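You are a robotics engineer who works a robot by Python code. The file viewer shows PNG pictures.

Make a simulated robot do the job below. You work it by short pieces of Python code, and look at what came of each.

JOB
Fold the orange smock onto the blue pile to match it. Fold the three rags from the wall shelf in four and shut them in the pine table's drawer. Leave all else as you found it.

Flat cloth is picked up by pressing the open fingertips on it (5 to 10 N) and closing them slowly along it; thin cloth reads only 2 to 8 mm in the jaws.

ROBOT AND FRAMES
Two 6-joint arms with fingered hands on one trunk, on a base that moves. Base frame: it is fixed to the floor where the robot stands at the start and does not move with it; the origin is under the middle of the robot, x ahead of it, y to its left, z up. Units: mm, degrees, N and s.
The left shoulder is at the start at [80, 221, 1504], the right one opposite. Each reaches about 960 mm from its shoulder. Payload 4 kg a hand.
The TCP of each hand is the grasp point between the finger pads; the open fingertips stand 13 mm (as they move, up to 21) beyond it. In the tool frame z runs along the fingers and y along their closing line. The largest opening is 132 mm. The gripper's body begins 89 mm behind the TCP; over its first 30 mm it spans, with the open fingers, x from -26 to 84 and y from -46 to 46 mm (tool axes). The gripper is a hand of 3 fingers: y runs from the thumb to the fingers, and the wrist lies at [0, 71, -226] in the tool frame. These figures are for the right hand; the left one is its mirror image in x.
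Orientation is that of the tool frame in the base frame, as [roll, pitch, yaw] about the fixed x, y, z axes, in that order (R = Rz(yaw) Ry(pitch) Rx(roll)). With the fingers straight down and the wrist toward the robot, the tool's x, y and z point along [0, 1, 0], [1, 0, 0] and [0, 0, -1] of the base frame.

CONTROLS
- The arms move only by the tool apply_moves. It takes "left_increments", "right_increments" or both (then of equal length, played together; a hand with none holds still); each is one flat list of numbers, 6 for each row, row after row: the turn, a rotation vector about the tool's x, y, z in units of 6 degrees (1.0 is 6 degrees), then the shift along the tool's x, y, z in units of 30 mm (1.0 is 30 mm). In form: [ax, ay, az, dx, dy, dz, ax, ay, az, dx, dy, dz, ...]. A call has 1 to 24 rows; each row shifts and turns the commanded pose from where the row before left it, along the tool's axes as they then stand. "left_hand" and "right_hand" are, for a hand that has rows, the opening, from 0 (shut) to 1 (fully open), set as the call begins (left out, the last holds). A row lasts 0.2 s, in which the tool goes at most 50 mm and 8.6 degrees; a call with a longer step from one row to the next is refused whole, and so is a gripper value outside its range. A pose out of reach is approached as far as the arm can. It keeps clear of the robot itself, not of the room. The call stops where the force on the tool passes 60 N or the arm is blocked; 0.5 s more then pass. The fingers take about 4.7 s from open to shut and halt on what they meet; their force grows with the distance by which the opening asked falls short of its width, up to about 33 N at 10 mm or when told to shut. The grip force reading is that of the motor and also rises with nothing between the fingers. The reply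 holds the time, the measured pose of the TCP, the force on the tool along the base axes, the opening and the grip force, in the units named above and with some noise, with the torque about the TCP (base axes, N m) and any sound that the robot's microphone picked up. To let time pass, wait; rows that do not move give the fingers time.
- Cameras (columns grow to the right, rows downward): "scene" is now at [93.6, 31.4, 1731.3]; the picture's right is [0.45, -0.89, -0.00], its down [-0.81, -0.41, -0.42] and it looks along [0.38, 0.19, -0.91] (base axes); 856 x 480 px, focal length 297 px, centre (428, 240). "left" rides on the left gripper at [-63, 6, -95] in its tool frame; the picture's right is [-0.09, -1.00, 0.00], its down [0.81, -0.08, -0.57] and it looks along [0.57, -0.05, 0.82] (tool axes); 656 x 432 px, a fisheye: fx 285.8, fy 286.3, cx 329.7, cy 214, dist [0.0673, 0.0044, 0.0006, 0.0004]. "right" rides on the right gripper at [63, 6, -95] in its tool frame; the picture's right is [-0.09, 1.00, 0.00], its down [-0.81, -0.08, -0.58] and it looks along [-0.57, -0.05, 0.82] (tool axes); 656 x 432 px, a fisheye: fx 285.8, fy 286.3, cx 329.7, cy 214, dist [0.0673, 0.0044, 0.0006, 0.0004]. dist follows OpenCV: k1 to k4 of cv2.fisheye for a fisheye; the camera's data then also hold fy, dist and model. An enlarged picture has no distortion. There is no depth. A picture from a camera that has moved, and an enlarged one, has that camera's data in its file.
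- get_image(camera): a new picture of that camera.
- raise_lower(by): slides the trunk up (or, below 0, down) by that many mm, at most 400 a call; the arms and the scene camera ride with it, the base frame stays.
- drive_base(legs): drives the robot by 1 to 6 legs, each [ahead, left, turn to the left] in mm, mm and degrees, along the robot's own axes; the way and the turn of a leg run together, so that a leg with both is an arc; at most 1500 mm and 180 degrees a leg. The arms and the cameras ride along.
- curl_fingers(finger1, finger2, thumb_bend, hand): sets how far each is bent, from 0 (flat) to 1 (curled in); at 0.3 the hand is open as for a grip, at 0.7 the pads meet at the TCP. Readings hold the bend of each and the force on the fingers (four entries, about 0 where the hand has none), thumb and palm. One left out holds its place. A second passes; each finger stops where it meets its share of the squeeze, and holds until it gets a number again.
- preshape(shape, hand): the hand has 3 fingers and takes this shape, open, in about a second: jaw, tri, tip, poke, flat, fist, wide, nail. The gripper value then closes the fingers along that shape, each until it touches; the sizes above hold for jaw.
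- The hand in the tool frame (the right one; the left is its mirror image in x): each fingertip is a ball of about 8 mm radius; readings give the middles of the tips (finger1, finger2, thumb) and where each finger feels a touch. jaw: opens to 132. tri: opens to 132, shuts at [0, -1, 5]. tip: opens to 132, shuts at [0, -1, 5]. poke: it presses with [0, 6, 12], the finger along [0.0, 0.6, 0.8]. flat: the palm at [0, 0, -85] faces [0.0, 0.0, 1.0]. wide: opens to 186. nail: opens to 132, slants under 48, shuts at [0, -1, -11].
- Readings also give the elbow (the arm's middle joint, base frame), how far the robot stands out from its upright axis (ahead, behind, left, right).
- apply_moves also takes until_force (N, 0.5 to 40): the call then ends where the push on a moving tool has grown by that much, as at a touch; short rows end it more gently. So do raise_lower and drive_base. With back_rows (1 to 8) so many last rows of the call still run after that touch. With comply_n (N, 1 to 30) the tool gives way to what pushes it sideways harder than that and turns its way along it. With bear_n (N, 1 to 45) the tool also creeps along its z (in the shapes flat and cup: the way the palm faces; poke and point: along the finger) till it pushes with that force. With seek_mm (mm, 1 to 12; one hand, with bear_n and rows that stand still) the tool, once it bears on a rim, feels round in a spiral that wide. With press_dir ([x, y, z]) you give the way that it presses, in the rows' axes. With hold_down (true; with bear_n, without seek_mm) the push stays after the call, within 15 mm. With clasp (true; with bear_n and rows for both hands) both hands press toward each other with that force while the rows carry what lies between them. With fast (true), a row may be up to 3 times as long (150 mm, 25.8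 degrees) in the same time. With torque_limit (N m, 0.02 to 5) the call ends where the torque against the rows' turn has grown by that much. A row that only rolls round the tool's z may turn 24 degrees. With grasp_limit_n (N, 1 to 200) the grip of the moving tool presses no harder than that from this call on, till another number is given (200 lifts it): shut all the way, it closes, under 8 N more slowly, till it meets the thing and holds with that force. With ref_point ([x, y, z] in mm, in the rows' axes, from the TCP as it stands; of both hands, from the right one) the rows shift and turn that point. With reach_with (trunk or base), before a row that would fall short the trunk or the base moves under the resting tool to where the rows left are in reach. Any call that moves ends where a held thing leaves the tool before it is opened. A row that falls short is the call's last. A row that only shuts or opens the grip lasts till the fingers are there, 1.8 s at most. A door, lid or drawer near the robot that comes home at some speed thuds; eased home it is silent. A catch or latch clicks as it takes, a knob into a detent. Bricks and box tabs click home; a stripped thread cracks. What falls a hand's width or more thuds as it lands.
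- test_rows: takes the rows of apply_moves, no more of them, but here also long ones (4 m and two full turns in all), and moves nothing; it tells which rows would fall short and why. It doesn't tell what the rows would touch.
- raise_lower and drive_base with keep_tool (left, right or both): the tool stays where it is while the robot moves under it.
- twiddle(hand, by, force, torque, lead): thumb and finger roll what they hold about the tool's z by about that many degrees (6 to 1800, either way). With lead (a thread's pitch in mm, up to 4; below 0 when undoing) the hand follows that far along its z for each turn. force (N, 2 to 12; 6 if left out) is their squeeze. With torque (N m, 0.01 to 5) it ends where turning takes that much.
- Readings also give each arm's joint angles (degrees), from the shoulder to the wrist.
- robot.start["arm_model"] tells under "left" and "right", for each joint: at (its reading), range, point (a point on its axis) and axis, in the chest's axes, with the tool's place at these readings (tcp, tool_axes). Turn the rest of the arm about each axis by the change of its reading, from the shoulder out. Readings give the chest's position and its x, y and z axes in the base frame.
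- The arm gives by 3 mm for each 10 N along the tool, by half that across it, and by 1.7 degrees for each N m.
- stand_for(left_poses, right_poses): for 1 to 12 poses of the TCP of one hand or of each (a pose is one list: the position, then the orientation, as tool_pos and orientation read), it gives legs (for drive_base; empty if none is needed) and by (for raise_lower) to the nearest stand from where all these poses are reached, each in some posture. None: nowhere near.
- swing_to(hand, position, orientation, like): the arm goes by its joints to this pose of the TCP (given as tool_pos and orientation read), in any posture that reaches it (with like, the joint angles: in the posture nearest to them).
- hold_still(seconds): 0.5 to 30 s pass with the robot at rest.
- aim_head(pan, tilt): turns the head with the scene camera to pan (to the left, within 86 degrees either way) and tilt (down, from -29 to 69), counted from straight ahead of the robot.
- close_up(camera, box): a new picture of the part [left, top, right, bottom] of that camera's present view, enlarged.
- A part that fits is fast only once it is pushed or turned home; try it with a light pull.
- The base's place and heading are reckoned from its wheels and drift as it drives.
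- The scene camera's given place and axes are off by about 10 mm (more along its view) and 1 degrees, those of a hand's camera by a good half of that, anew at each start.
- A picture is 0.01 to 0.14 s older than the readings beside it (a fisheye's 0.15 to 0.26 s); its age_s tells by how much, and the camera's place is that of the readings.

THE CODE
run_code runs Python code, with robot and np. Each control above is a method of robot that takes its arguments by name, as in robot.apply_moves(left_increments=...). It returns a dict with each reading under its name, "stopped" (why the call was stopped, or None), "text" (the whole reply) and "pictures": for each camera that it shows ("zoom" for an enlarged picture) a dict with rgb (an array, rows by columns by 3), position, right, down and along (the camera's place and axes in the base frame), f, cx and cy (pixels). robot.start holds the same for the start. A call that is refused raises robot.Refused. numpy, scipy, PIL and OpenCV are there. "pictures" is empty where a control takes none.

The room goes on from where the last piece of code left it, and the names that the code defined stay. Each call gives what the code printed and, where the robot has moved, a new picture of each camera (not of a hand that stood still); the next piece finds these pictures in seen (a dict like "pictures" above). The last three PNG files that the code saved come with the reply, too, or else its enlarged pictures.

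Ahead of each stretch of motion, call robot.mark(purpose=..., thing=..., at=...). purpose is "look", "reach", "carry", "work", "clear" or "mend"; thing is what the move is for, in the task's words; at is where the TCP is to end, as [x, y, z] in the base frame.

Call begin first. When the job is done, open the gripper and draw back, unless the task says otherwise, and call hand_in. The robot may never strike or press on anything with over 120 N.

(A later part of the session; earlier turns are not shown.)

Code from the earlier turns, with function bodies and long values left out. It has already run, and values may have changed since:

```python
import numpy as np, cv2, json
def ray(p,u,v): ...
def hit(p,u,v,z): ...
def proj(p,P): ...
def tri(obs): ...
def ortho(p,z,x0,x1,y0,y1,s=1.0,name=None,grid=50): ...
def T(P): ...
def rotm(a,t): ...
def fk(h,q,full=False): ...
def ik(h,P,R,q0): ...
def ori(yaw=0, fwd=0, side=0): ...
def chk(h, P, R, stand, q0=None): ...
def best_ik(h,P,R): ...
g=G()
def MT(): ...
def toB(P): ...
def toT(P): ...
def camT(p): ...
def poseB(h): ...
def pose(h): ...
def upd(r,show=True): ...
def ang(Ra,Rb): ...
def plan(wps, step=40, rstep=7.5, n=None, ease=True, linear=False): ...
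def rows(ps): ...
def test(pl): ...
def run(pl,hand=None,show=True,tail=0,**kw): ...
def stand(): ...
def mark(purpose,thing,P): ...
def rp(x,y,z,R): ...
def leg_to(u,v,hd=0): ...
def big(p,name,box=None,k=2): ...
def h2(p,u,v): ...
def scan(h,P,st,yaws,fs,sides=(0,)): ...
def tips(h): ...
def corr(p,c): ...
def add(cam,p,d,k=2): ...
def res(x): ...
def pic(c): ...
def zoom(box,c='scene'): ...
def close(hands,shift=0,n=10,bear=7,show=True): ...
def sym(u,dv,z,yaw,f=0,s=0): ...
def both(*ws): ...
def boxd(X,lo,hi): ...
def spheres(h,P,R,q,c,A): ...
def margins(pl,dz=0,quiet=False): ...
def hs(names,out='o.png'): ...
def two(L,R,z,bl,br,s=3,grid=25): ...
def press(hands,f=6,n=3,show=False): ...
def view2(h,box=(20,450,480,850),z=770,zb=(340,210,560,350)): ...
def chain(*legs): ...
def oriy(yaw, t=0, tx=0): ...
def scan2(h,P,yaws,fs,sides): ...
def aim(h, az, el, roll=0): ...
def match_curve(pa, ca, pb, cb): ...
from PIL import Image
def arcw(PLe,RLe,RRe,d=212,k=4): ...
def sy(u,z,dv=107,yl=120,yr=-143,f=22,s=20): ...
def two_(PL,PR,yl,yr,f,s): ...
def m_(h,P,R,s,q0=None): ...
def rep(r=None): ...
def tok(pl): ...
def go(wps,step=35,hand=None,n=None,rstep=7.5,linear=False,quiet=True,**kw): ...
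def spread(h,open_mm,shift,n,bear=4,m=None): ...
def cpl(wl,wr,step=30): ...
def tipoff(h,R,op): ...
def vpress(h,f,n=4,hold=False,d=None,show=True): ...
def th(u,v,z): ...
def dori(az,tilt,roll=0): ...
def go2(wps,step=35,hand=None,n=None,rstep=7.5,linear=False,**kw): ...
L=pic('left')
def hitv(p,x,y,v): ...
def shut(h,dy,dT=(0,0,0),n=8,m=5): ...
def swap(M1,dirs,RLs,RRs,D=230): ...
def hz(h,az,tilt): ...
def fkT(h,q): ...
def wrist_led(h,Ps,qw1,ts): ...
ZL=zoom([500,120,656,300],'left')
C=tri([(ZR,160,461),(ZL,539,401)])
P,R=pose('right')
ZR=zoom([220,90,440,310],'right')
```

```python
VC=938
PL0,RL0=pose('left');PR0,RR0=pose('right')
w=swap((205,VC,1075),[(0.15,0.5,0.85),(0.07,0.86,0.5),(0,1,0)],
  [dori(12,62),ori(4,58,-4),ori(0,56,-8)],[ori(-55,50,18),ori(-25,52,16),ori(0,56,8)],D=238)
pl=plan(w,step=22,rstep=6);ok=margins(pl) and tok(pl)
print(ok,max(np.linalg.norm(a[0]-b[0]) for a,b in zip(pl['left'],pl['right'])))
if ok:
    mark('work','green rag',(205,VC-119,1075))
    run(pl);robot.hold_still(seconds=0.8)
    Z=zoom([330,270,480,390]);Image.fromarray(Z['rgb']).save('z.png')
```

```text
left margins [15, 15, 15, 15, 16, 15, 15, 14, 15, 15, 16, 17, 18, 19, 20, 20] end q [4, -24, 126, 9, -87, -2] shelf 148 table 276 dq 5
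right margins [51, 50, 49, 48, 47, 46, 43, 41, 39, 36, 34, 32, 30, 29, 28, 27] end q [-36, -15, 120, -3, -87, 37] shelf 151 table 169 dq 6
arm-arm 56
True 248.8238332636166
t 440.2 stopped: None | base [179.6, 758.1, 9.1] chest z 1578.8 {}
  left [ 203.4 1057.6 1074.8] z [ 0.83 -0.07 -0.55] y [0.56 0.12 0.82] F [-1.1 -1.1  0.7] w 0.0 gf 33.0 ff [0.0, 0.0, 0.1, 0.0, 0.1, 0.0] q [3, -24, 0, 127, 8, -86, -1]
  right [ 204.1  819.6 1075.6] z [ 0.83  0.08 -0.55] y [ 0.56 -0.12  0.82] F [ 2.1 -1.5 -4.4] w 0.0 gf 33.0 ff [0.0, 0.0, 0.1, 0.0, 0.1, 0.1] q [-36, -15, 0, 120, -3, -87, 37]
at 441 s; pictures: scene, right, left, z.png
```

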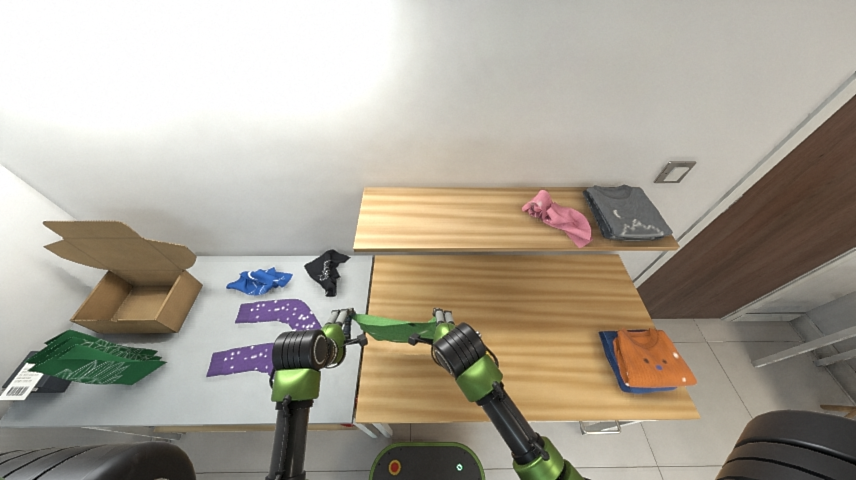

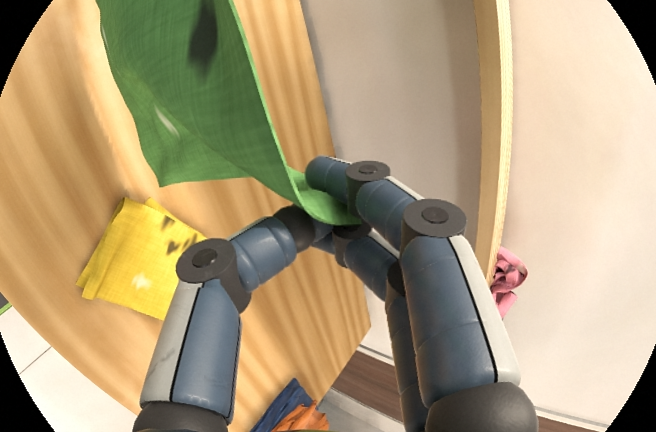

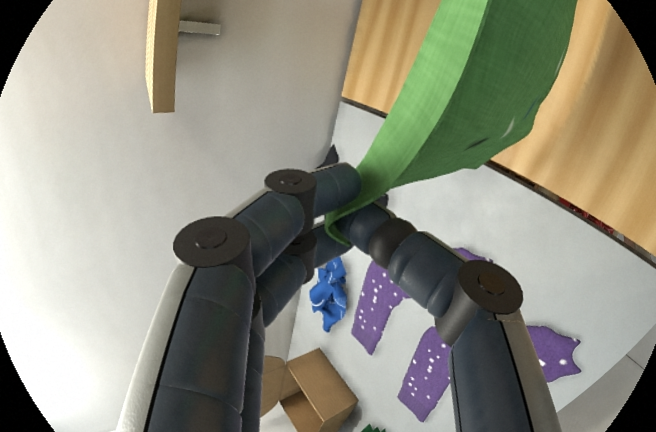

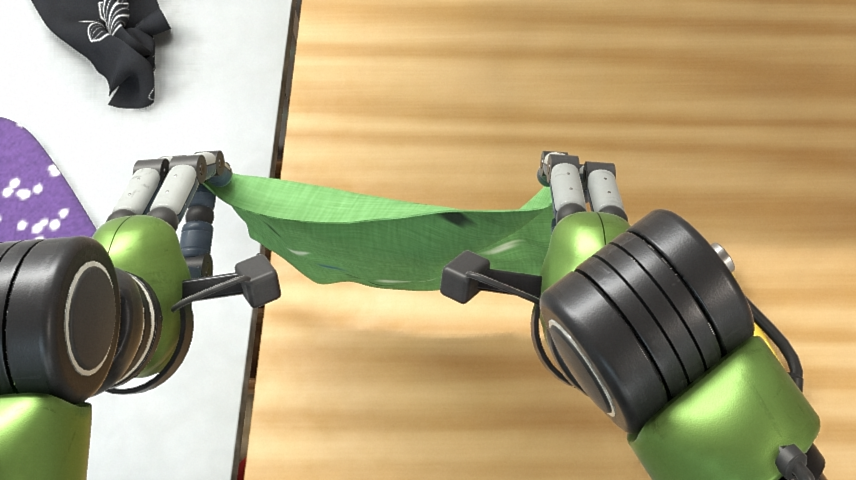

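```python
Z=zoom([345,300,455,365]);Image.fromarray(Z['rgb']).save('z.png')
ZR=zoom([80,0,340,240],'right');Image.fromarray(ZR['rgb']).save('zr.png')
ZL=zoom([350,0,600,220],'left');Image.fromarray(ZL['rgb']).save('zl.png')
```

```text
at 442 s; pictures: z.png, zr.png, zl.png
```

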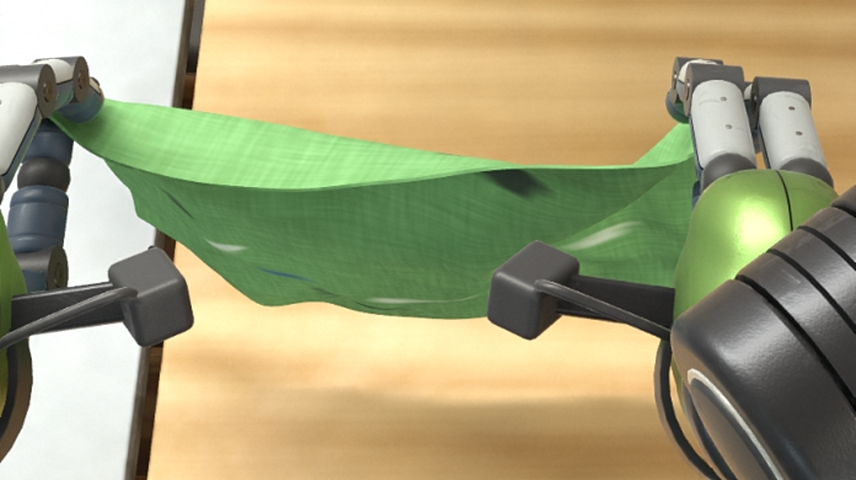

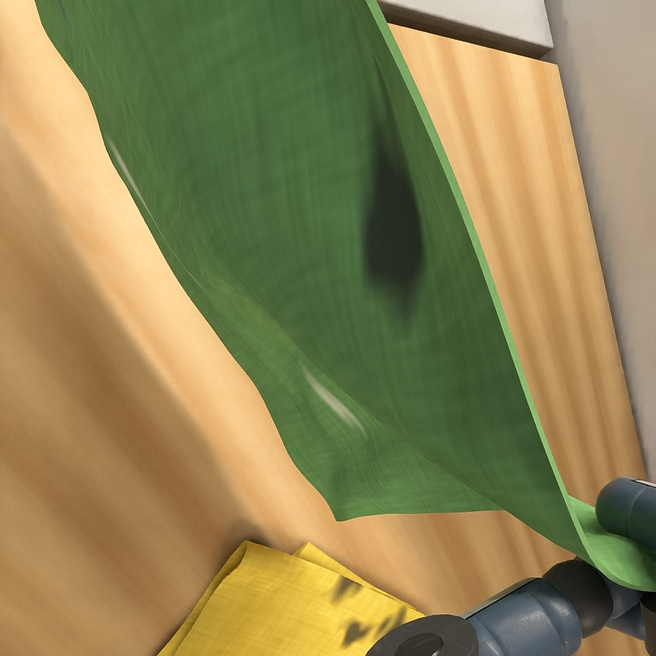

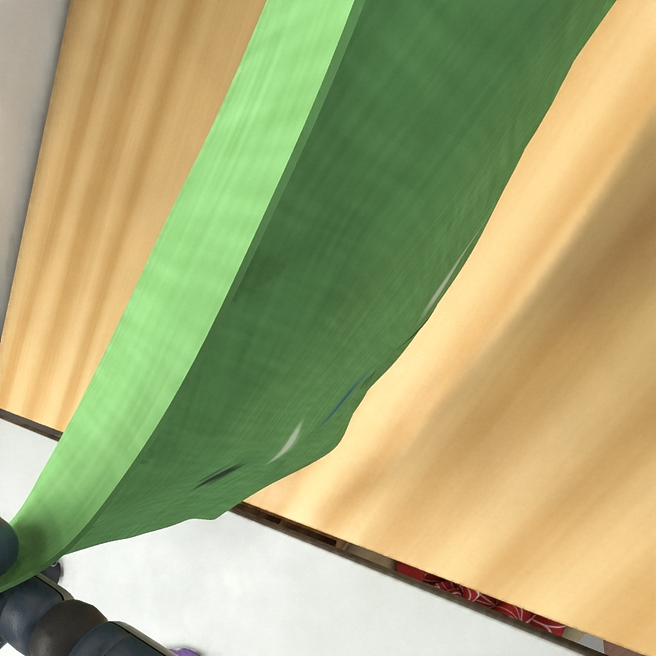

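```python
print('LB',tri([(Z,135,215),(ZL,215,519)]))
print('kink',tri([(Z,262,305),(ZL,338,448)]))
print('white',tri([(Z,228,248),(ZL,290,440)]),tri([(Z,400,301),(ZL,450,278),(ZR,128,175)]),tri([(Z,603,237),(ZR,333,402)]))
print('stain',tri([(Z,510,180),(ZR,395,235)]))
for z in (805,820):print('RB',hit(ZR,338,521,z),'edge',hit(ZR,255,385,z),hit(ZR,170,250,z),hit(ZR,85,85,z))
print('yellow',hit(ZR,248,541,768),hit(ZR,308,543,764))
```

```text
LB (array([ 215.76223251, 1047.22376217,  955.39310308]), [0.440443895830317, 0.4404438958303007])
kink (array([ 231.78566418, 1017.72585535,  808.82862099]), [0.8173570673924415, 0.8173570673923582])
white (array([ 213.29548838, 1013.93547128,  928.82152446]), [1.1138275768538237, 1.1138275768538715]) (array([207.9876009 , 949.21344012, 880.48954581]), [1.9267671506391562, 1.026324388459468, 1.254790091955197]) (array([238.50299932, 861.78520644, 871.3988525 ]), [0.8555625863655926, 0.8555625863653872])
stain (array([ 187.6521972 ,  893.12732204, 1055.13580887]), [0.9607843688418862, 0.9607843688418797])
RB [233.11488214 791.36677698 805.        ] edge [232.05105292 877.8773328  805.        ] [230.2223154  942.35471113 805.        ] [ 235.09965625 1002.59004085  805.        ]
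RB [228.40484678 795.1046381  820.        ] edge [227.38780238 877.81065332 820.        ] [225.63948864 939.45246087 820.        ] [230.30233496 997.03877561 820.        ]
yellow [191.57615392 794.67664943 768.        ] [221.23705732 776.22220144 764.        ]
at 442 s; pictures: none, as the robot has not moved
```

```python
def sy0(u,z,dv,f,s=8,yaw=0,vc=None,du=0):
    vc=VC if vc is None else vc
    return ((u+du,vc+dv,z),ori(-yaw,f,-s)),((u-du,vc-dv,z),ori(yaw,f,s))
VC=944
go(both(sy0(200,1048,123,44,6)),step=8,quiet=False)
robot.hold_still(seconds=0.6)
Z=zoom([345,300,455,365]);Image.fromarray(Z['rgb']).save('z.png')
ZL=zoom([350,0,600,220],'left');Image.fromarray(ZL['rgb']).save('zl.png')
```

```text
left margins [21, 21, 21, 17, 15, 14] end q [4, -17, 122, 6, -101, -3] shelf 143 table 262 dq 3
right margins [26, 24, 21, 19, 16, 16] end q [-33, -9, 115, 3, -99, 34] shelf 143 table 262 dq 2
arm-arm 64
t 443.8 stopped: None | base [179.6, 758.1, 9.1] chest z 1578.8 {}
  left [ 200.3 1067.2 1048.3] z [ 0.69 -0.08 -0.72] y [0.72 0.07 0.69] F [-1.3 -1.2  0.8] w 0.0 gf 33.3 ff [0.1, 0.0, 0.1, 0.0, 0.0, 0.0] q [4, -18, 0, 122, 6, -101, -3]
  right [ 200.7  821.2 1047.5] z [ 0.7   0.07 -0.71] y [ 0.72 -0.07  0.69] F [ 1.2 -0.4 -2.9] w 0.0 gf 33.4 ff [0.0, 0.0, 0.0, 0.0, 0.1, 0.0] q [-33, -10, 0, 115, 3, -99, 34]
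at 445 s; pictures: scene, right, left, z.png, zl.png
```

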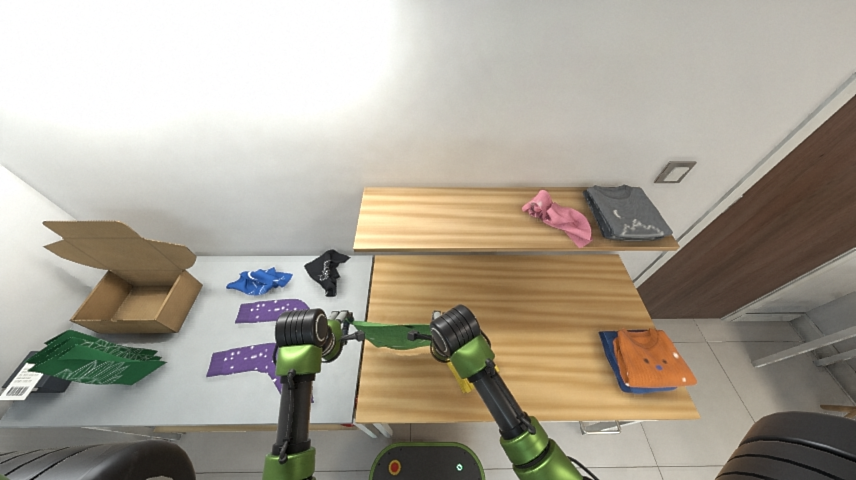

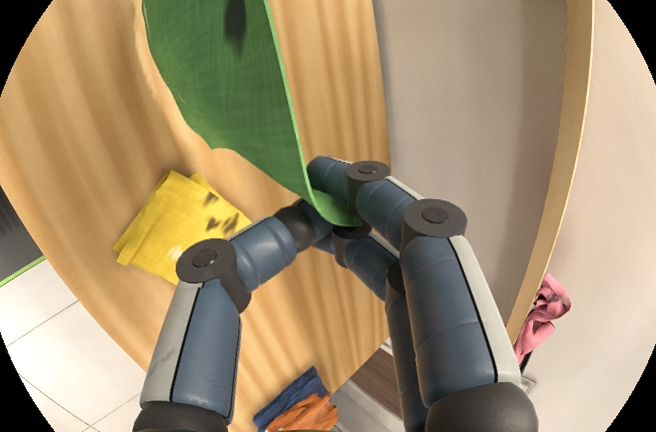

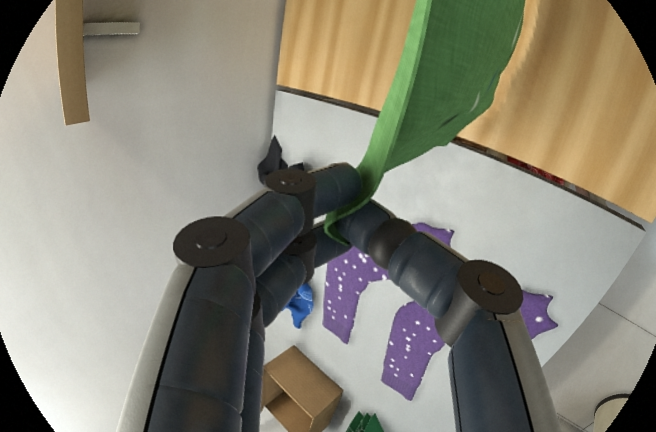

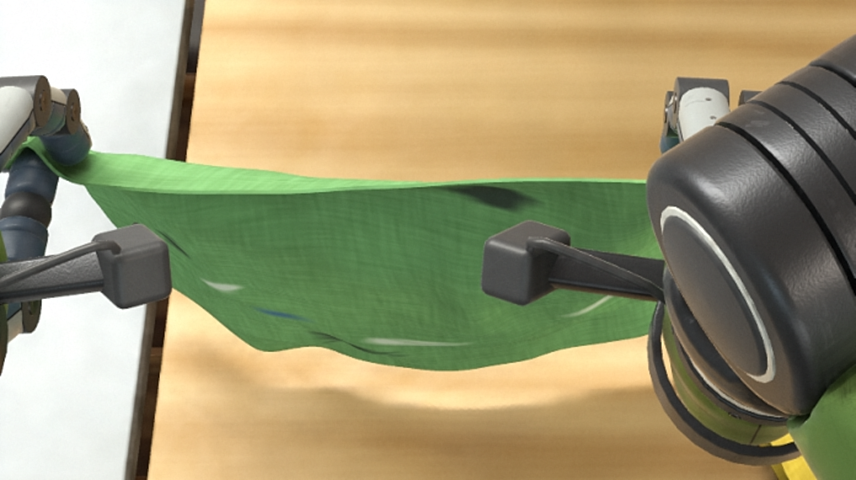

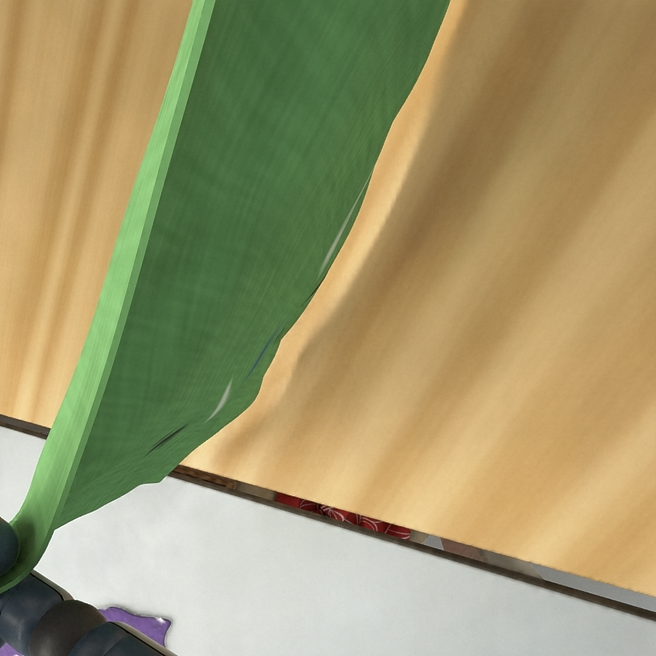

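```python
VC=942
mark('work','green rag',(172,VC-123,885))
go(both(sy0(262,1050,123,46,6),sy0(316,1044,123,46,6)),step=16,show=False,quiet=False)
go(both(sy0(304,1021,123,46,6),sy0(275,994,123,44,6),sy0(230,950,123,42,5),sy0(172,885,123,38,4)),step=18,quiet=False)
Z=zoom([340,300,460,400]);Image.fromarray(Z['rgb']).save('z.png')
ortho(Z,763,130,380,760,1110,2.5,'o.png',25)
```

```text
left margins [13, 13, 14, 14, 15, 15, 15, 15, 16, 16] end q [3, -1, 105, 6, -98, -1] shelf 30 table 256 dq 2
right margins [16, 16, 16, 17, 17, 17, 18, 18, 19, 19] end q [-25, 5, 99, 3, -95, 25] shelf 30 table 256 dq 2
arm-arm 70
left margins [17, 19, 20, 21, 22, 23, 25, 26, 28, 29, 30, 32, 33, 33] end q [3, -17, 96, 4, -81, -3] shelf 34 table 106 dq 1
right margins [20, 22, 23, 24, 25, 26, 27, 28, 30, 31, 32, 33, 34, 35] end q [-34, -9, 89, 4, -79, 33] shelf 33 table 106 dq 1
arm-arm 65
t 450.6 stopped: None | base [179.6, 758.1, 9.1] chest z 1578.8 {}
  left [ 172.4 1063.7  884.4] z [ 0.62 -0.06 -0.79] y [0.79 0.05 0.61] F [-0.6 -0.8  0.9] w 0.0 gf 33.0 ff [0.0, 0.0, 0.1, 0.0, 0.0, 0.0] q [2, -17, 0, 96, 4, -81, -3]
  right [173.5 819.3 884.6] z [ 0.62  0.06 -0.78] y [ 0.78 -0.05  0.62] F [ 0.3 -0.7 -2.2] w 0.0 gf 33.2 ff [0.0, 0.0, 0.0, 0.1, 0.1, 0.0] q [-34, -9, 0, 89, 5, -79, 33]
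at 451 s; pictures: scene, right, left, z.png, o.png
```

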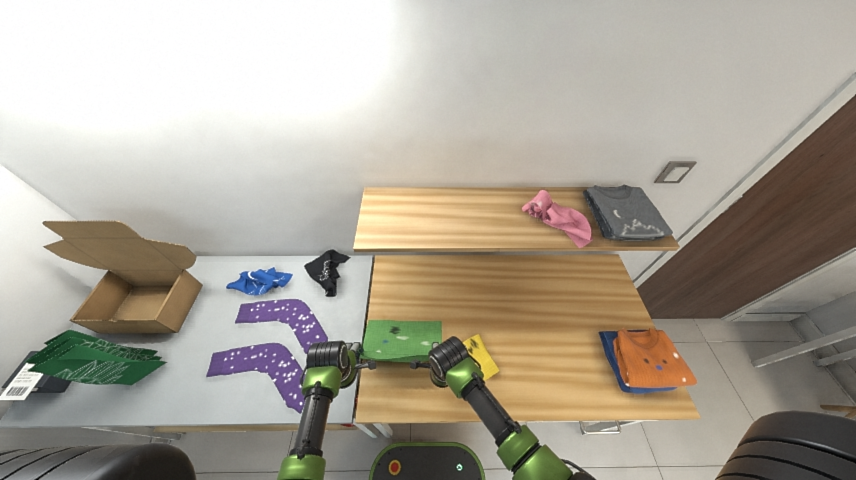

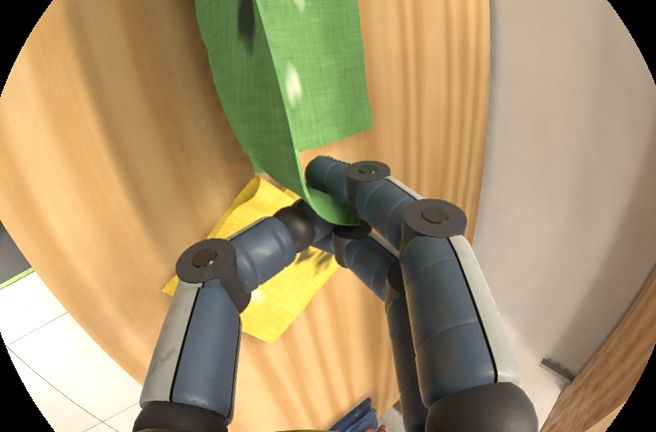

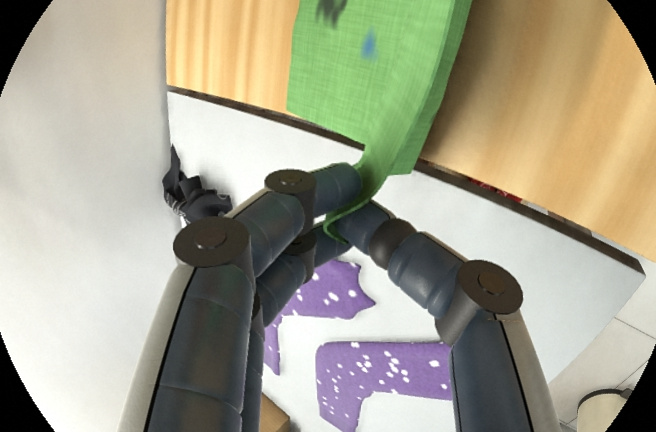

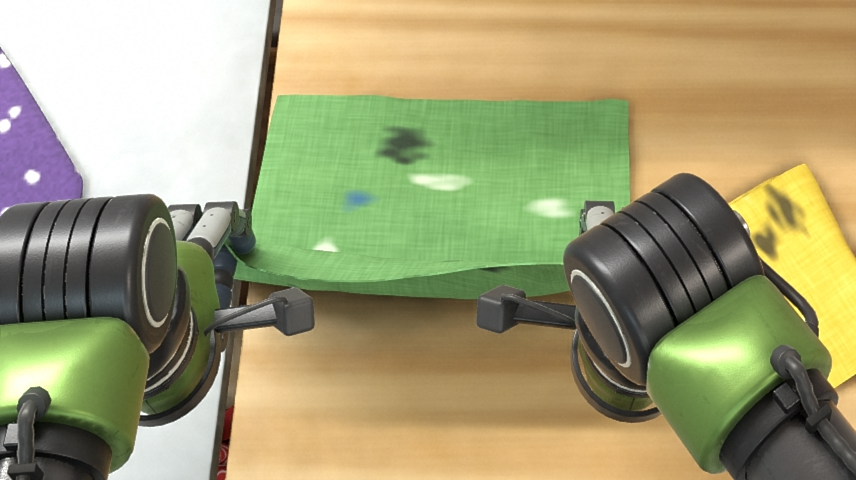

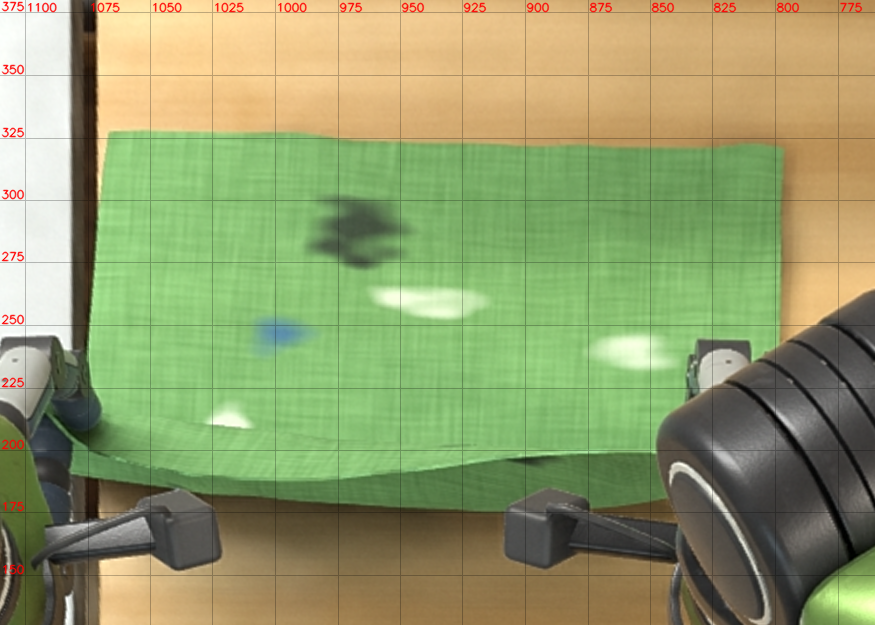

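```python
mark('work','green rag',(292,811,786))
go(both(sy0(205,878,123,34,4,vc=940),sy0(250,851,123,28,3,vc=937,du=1),sy0(281,813,123,23,2,vc=935,du=2),sy0(293,787,123,20,2,vc=934,du=3)),step=16,quiet=False)
Z=zoom([340,300,460,400]);Image.fromarray(Z['rgb']).save('z.png')
ortho(Z,766,130,380,760,1110,2.5,'o.png',25)
L=pic('left');R=pic('right')
hs
two(L,R,766,(160,350,990,1110),(160,350,770,890),s=4,grid=20)
ortho(Z,766,130,380,760,1110,2.5,'z.png',25)
```

```text
left margins [32, 31, 29, 28, 27, 27, 27, 28, 30, 32, 35, 29, 20] end q [0, 29, 22, 2, -71, -1] shelf 66 table 28 dq 10
right margins [35, 33, 32, 31, 30, 30, 31, 32, 35, 37, 23, -99, -99] end q [-21, 29, 24, 9, -72, 17] shelf 70 table 28 dq 14
arm-arm 60
Traceback (most recent call last):
  File "code192", line 3, in <module>
    go(both(sy0(205,878,123,34,4,vc=940),sy0(250,851,123,28,3,vc=937,du=1),sy0(281,813,123,23,2,vc=935,du=2),sy0(293,787,123,20,2,vc=934,du=3)),step=16,quiet=False)
    ~~^^^^^^^^^^^^^^^^^^^^^^^^^^^^^^^^^^^^^^^^^^^^^^^^^^^^^^^^^^^^^^^^^^^^^^^^^^^^^^^^^^^^^^^^^^^^^^^^^^^^^^^^^^^^^^^^^^^^^^^^^^^^^^^^^^^^^^^^^^^^^^^^^^^^^^^^^^^^^^
  File "code129", line 12, in go
    assert margins(pl,quiet=quiet),'path not ok'
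           ~~~~~~~^^^^^^^^^^^^^^^^
AssertionError: path not ok
at 451 s; pictures: none, as the robot has not moved
```

```python
def w0(fr,sr):
    L=[((205,1063,878),ori(0,34,-4)),((251,1060,851),ori(0,29,-3)),((283,1058,813),ori(0,25,-2)),((296,1057,787),ori(0,22,-2))]
    Rr=[((205,817,878),ori(0,36,4+(sr-4)*.3)),((249,814,851),ori(0,(36+fr)/2,4+(sr-4)*.6)),((279,812,814),ori(0,fr+1,sr-2)),((290,811,789),ori(0,fr,sr))]
    return {'left':L,'right':Rr}
for fr,sr in ((26,18),(30,14),(22,22)):
    print(fr,sr);pl=plan(w0(fr,sr),step=16);margins(pl);print(tok(pl))
```

```text
26 18
left margins [32, 31, 29, 28, 28, 28, 28, 30, 31, 34, 36, 33, 26] end q [0, 25, 29, 2, -72, -1] shelf 72 table 26 dq 9
right margins [36, 36, 36, 35, 35, 36, 37, 38, 40, 42, 37, 28, 21] end q [-15, 27, 23, 23, -62, -1] shelf 93 table 23 dq 9
arm-arm 66
True
30 14
left margins [32, 31, 29, 28, 28, 28, 28, 30, 31, 34, 36, 33, 26] end q [0, 25, 29, 2, -72, -1] shelf 72 table 26 dq 9
right margins [36, 35, 35, 35, 36, 37, 38, 40, 42, 45, 41, 34, 30] end q [-17, 22, 32, 19, -61, 6] shelf 106 table 19 dq 7
arm-arm 66
True
22 22
left margins [32, 31, 29, 28, 28, 28, 28, 30, 31, 34, 36, 33, 26] end q [0, 25, 29, 2, -72, -1] shelf 72 table 26 dq 9
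right margins [36, 36, 36, 35, 35, 35, 35, 36, 37, 39, 29, 10, -99] end q [-12, 39, 1, 29, -55, -12] shelf 82 table 27 dq 19
arm-arm 66
right hand would fall short: row 13 (row 13: the arm is stretched; short by 5.0 mm and 0.0 degrees; the last pose is in reach with the trunk moved by -100.0 mm; with reach_with the robot looks for a place from which the rows are in reach)
left fingertips at the last pose, as now bent (base frame): [[688.0, 1038.0, 784.0], [684.0, 1062.0, 783.0], [680.0, 1049.0, 782.0]]
right fingertips at the last
False
at 451 s; pictures: scene
```

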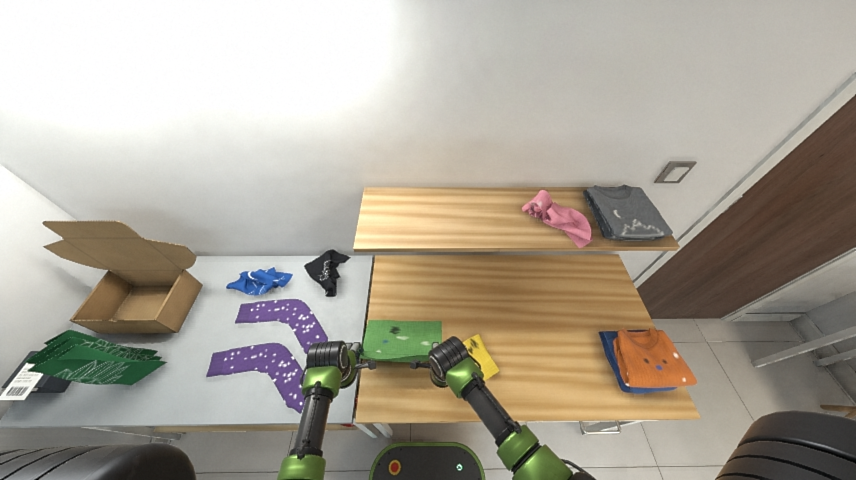

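```python
r=upd(robot.raise_lower(by=-90,keep_tool='both'));st=tuple(stand())
go(both(sy0(205,878,123,36,4,vc=940),sy0(250,851,123,30,3,vc=937,du=1),sy0(281,813,123,24,2,vc=935,du=2),sy0(293,787,123,20,2,vc=934,du=3)),step=16,quiet=False)
Z=zoom([340,285,460,385])
L=pic('left');R=pic('right')
two(L,R,766,(160,350,990,1110),(160,350,770,890),s=4,grid=20)
ortho(Z,766,130,380,760,1110,2.5,'z.png',25)
```

```text
t 452.6 stopped: None | base [179.6, 758.1, 9.1] chest z 1488.7 {}
  left [ 172.3 1064.1  885.6] z [ 0.62 -0.05 -0.78] y [0.79 0.05 0.62] F [-0.7 -0.2  0.5] w 0.0 gf 33.2 ff [0.1, 0.1, 0.0, 0.1, 0.0, 0.1] q [2, -19, 0, 113, 4, -96, -2]
  right [173.  819.  885.6] z [ 0.62  0.06 -0.78] y [ 0.78 -0.05  0.62] F [ 1.2 -0.6 -2.3] w 0.0 gf 32.5 ff [0.0, 0.0, 0.0, 0.0, 0.0, 0.1] q [-34, -11, 0, 106, 5, -94, 34]
left margins [18, 17, 16, 15, 14, 14, 13, 13, 14, 15, 16, 17, 17] end q [0, 14, 63, 2, -97, 0] shelf 66 table 28 dq 5
right margins [20, 19, 19, 17, 17, 17, 16, 17, 17, 18, 19, 21, 22] end q [-21, 20, 55, 9, -93, 20] shelf 71 table 28 dq 6
arm-arm 60
t 455.8 stopped: None | base [179.6, 758.0, 9.1] chest z 1488.7 {}
  left [ 295.3 1056.5  786.3] z [ 0.34 -0.03 -0.94] y [0.94 0.01 0.34] F [-0.4  0.2  0.9] w 0.0 gf 32.9 ff [0.1, 0.0, 0.0, 0.1, 0.1, 0.0] q [-1, 13, 0, 65, 2, -98, 0]
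  right [289.8 810.8 786.1] z [ 0.34  0.03 -0.94] y [ 0.94 -0.01  0.34] F [ 0.8 -0.6 -1.1] w 0.0 gf 33.5 ff [0.0, 0.0, 0.0, 0.1, 0.0, 0.1] q [-22, 19, 0, 57, 9, -93, 20]
at 456 s; pictures: scene, right, left, o.png, z.png
```

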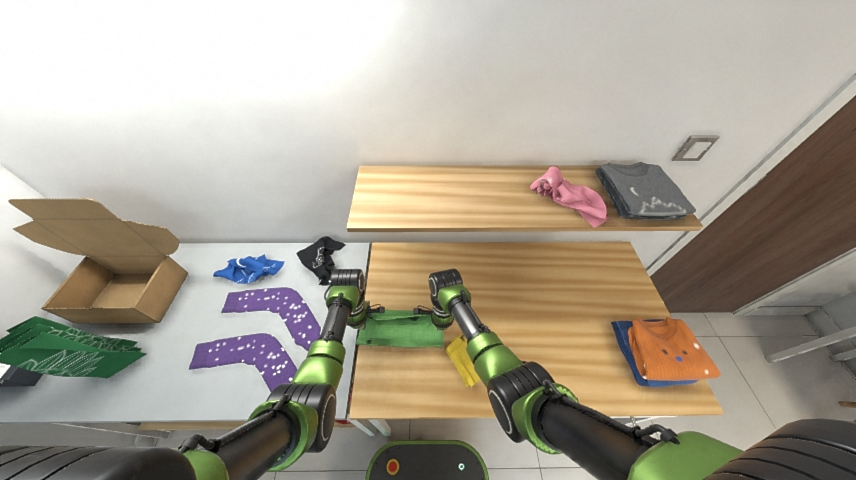

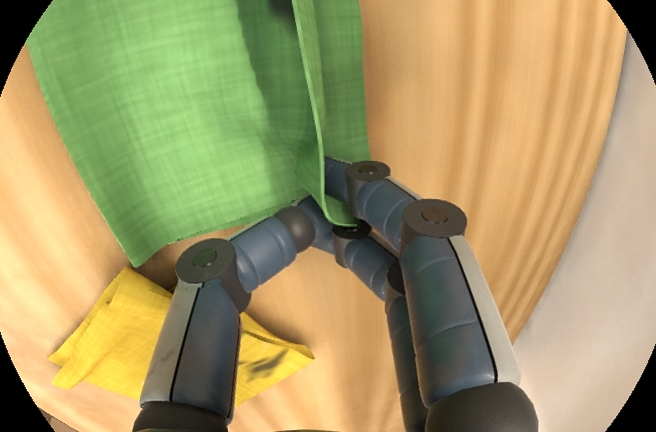

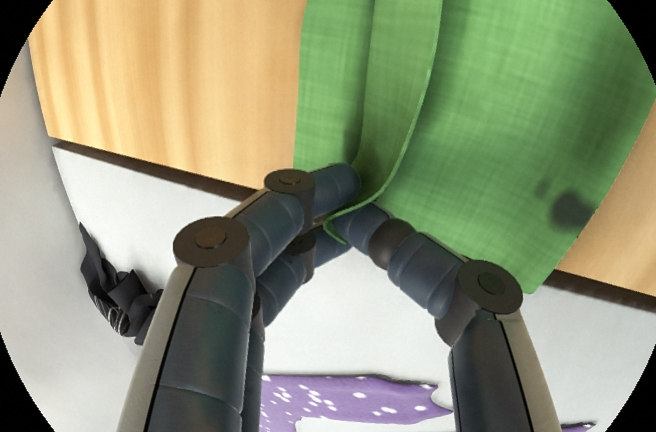

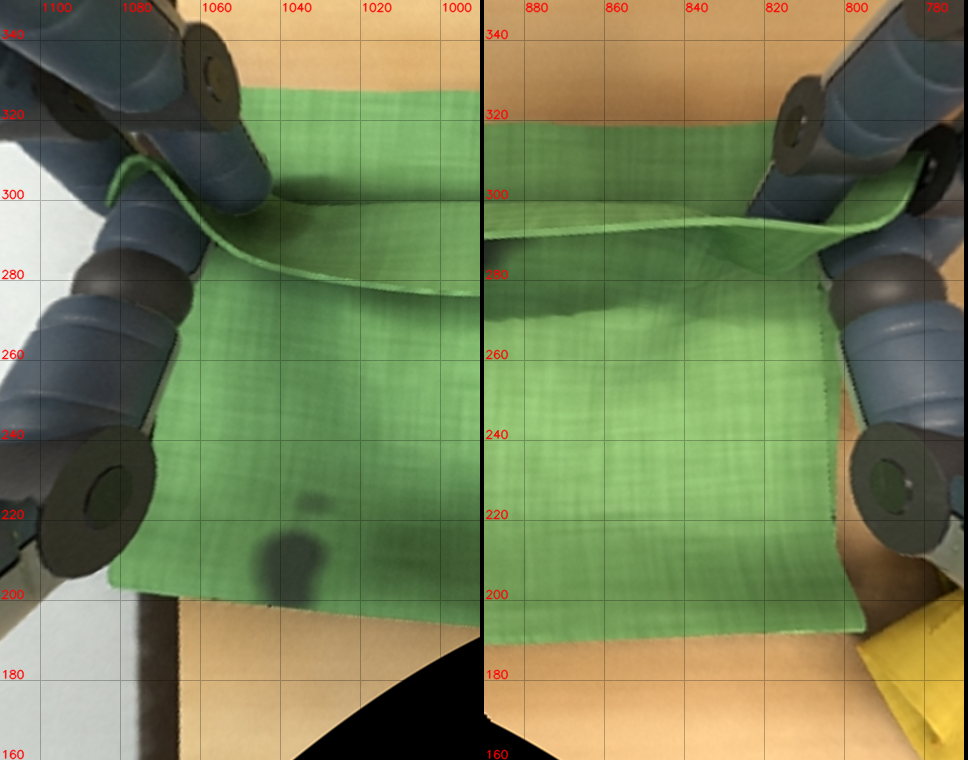

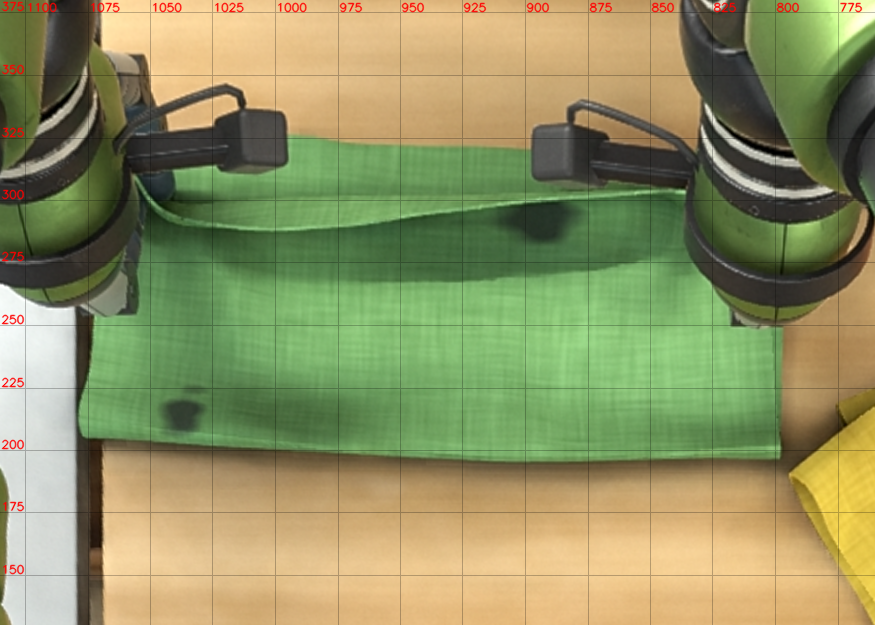

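```python
mark('clear','green rag',(320,811,830))
k={}
for h in('left','right'):
    P,R=pose(h);dv=R.T@np.array([0,0,3.])+[0,18,0];Rr=np.zeros((8,6));Rr[:7,3:]=dv/7/30
    k[h+'_increments']=Rr.ravel().tolist();k[h+'_hand']=38/132
r=upd(robot.apply_moves(**k))
print(tips('left'),tips('right'))
L=pic('left');R=pic('right')
two(L,R,766,(160,350,990,1110),(160,350,770,890),s=4,grid=20)
```

```text
t 458.2 stopped: None | base [179.6, 758.1, 9.1] chest z 1488.7 {}
  left [ 312.4 1057.2  795.1] z [ 0.34 -0.03 -0.94] y [0.94 0.01 0.34] F [-0.2 -0.3  0.2] w 39.0 gf 0.1 ff [0.0, 0.1, 0.1, 0.0, 0.1, 0.1] q [0, 16, 0, 62, 2, -98, 0]
  right [306.9 811.  794.9] z [ 0.34  0.03 -0.94] y [ 0.94 -0.01  0.34] F [-0.1 -1.  -1.3] w 37.6 gf 0.1 ff [0.0, 0.0, 0.0, 0.1, 0.0, 0.0] q [-21, 21, 0, 54, 8, -94, 20]
[[ 339.25248361 1044.73671284  800.05159204]
 [ 339.85895259 1069.32790018  799.39913462]
 [ 287.05096189 1056.96442794  780.82494091]] [[334.0586633  822.57239267 799.31773128]
 [334.16890229 798.3532767  799.4973672 ]
 [281.67742518 811.18475678 780.92486197]]
at 458 s; pictures: scene, right, left, o.png
```

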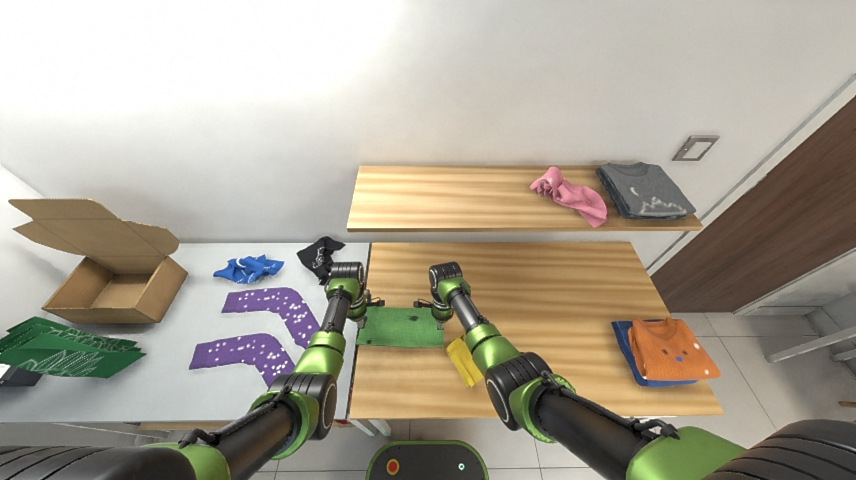

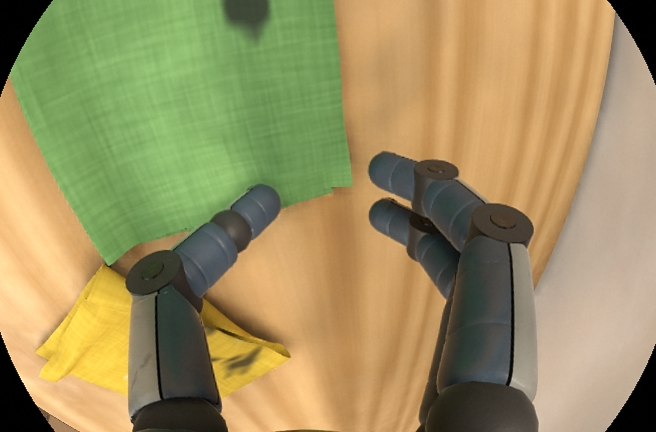

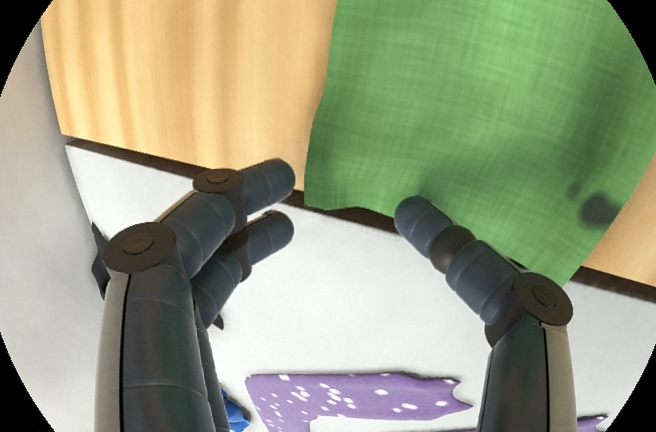

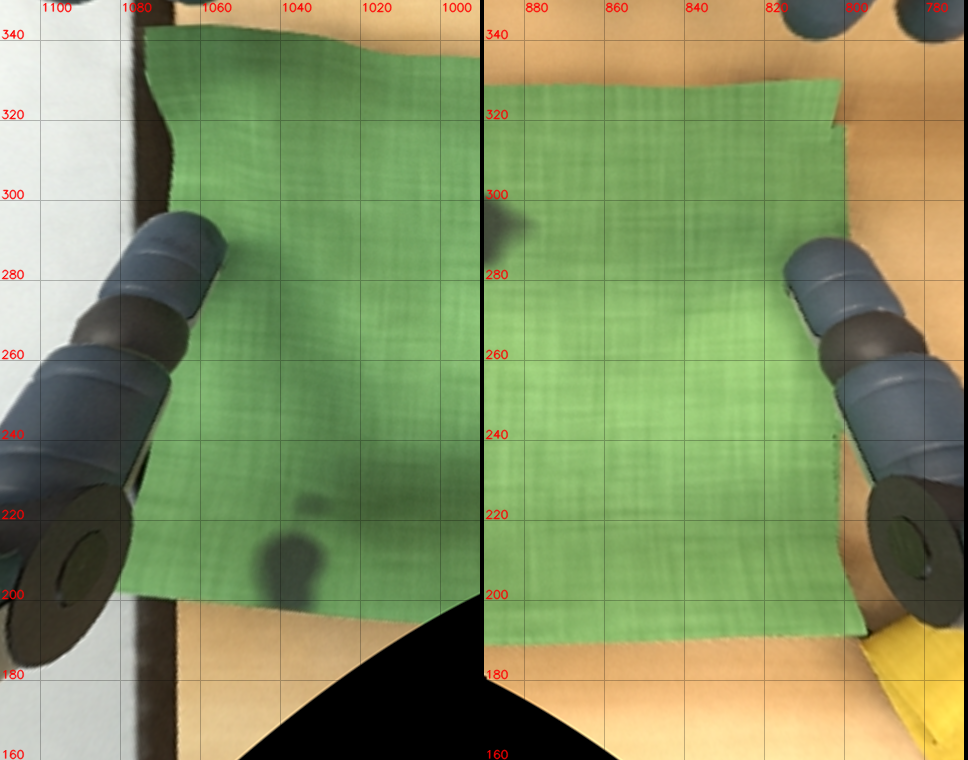

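```python
w={'left':[((312,1057,830),ori(0,22,-2)),((235,1050,915),ori(25,42,-10))],'right':[((307,811,830),ori(0,22,2)),((235,790,925),ori(-25,42,12))]}
go(w,step=30)
K0=zoom([520,155,625,235]);Image.fromarray(K0['rgb']).save('z.png')
Z=zoom([340,285,500,400]);ortho(Z,766,60,380,580,1110,1.8,'o.png',25)
```

```text
t 460.7 stopped: None | base [179.6, 758.1, 9.1] chest z 1488.7 {}
  left [ 235.6 1049.5  915.3] z [ 0.67 -0.13 -0.73] y [0.68 0.52 0.52] F [-0.4 -0.8  0.5] w 39.0 gf 0.0 ff [0.0, 0.0, 0.1, 0.0, 0.0, 0.1] q [9, -12, 0, 109, 26, -96, 13]
  right [235.1 789.9 925.8] z [ 0.67  0.15 -0.73] y [ 0.67 -0.54  0.51] F [ 0.6 -0.5 -2.6] w 37.6 gf 0.1 ff [0.1, 0.1, 0.1, 0.0, 0.1, 0.0] q [-17, -11, 0, 109, 25, -86, 37]
at 461 s; pictures: scene, right, left, z.png, o.png
```

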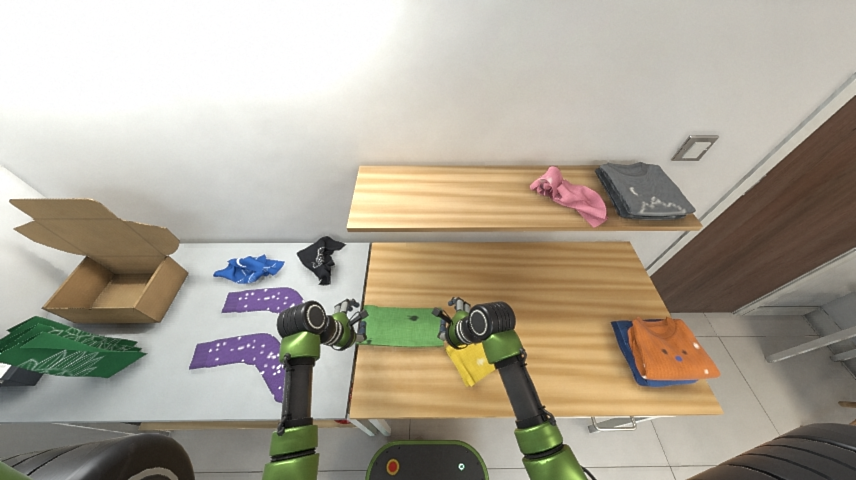

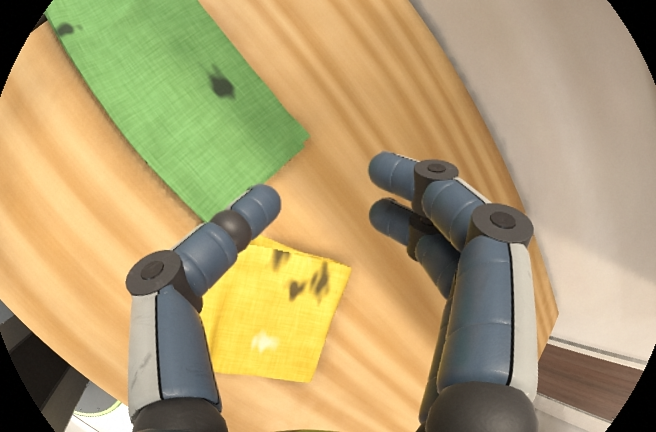

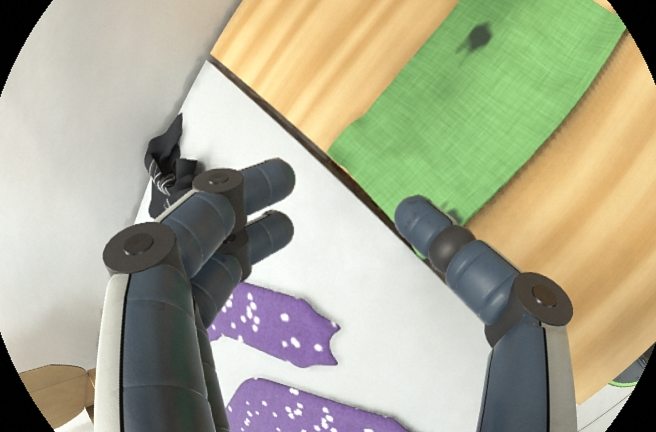

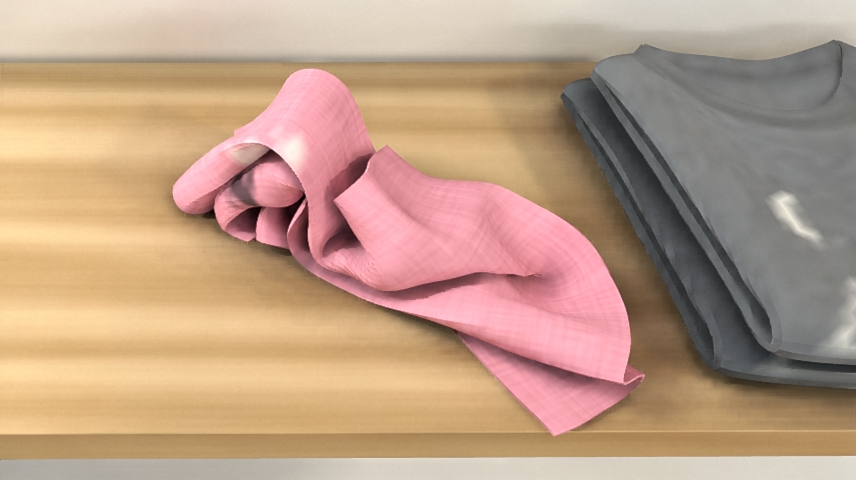

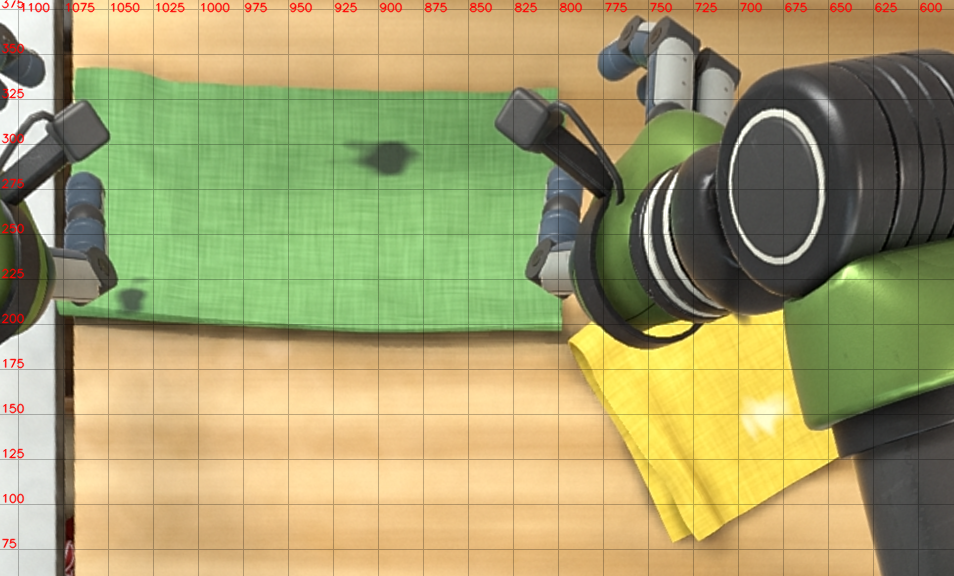

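```python
mark('reach','pink rag',(395,410,1145))
r=upd(robot.drive_base(legs=[leg_to(-390,620,0)]))
st=tuple(stand());print(st)
S=pic('scene')
K=zoom([450,135,545,205]);Image.fromarray(K['rgb']).save('z.png')
```

```text
t 462.8 stopped: None | base [74.3, 503.0, 9.9] chest z 1488.7 {}
  left [ 91.6 823.8 914.2] z [ 0.67 -0.13 -0.73] y [0.67 0.53 0.52] F [-1.  -1.   0.9] w 39.0 gf 0.0 ff [0.0, 0.0, 0.0, 0.0, 0.0, 0.0] q [9, -12, 0, 109, 26, -96, 13]
  right [ 94.5 564.8 925.2] z [ 0.67  0.16 -0.73] y [ 0.68 -0.53  0.51] F [ 1.3 -1.2 -2.8] w 37.6 gf 0.0 ff [0.0, 0.0, 0.0, 0.1, 0.0, 0.0] q [-17, -10, 0, 109, 25, -86, 37]
(np.float64(-387.86466801849514), np.float64(618.8219399983163), np.float64(1488.7))
at 463 s; pictures: scene, right, left, z.png
```

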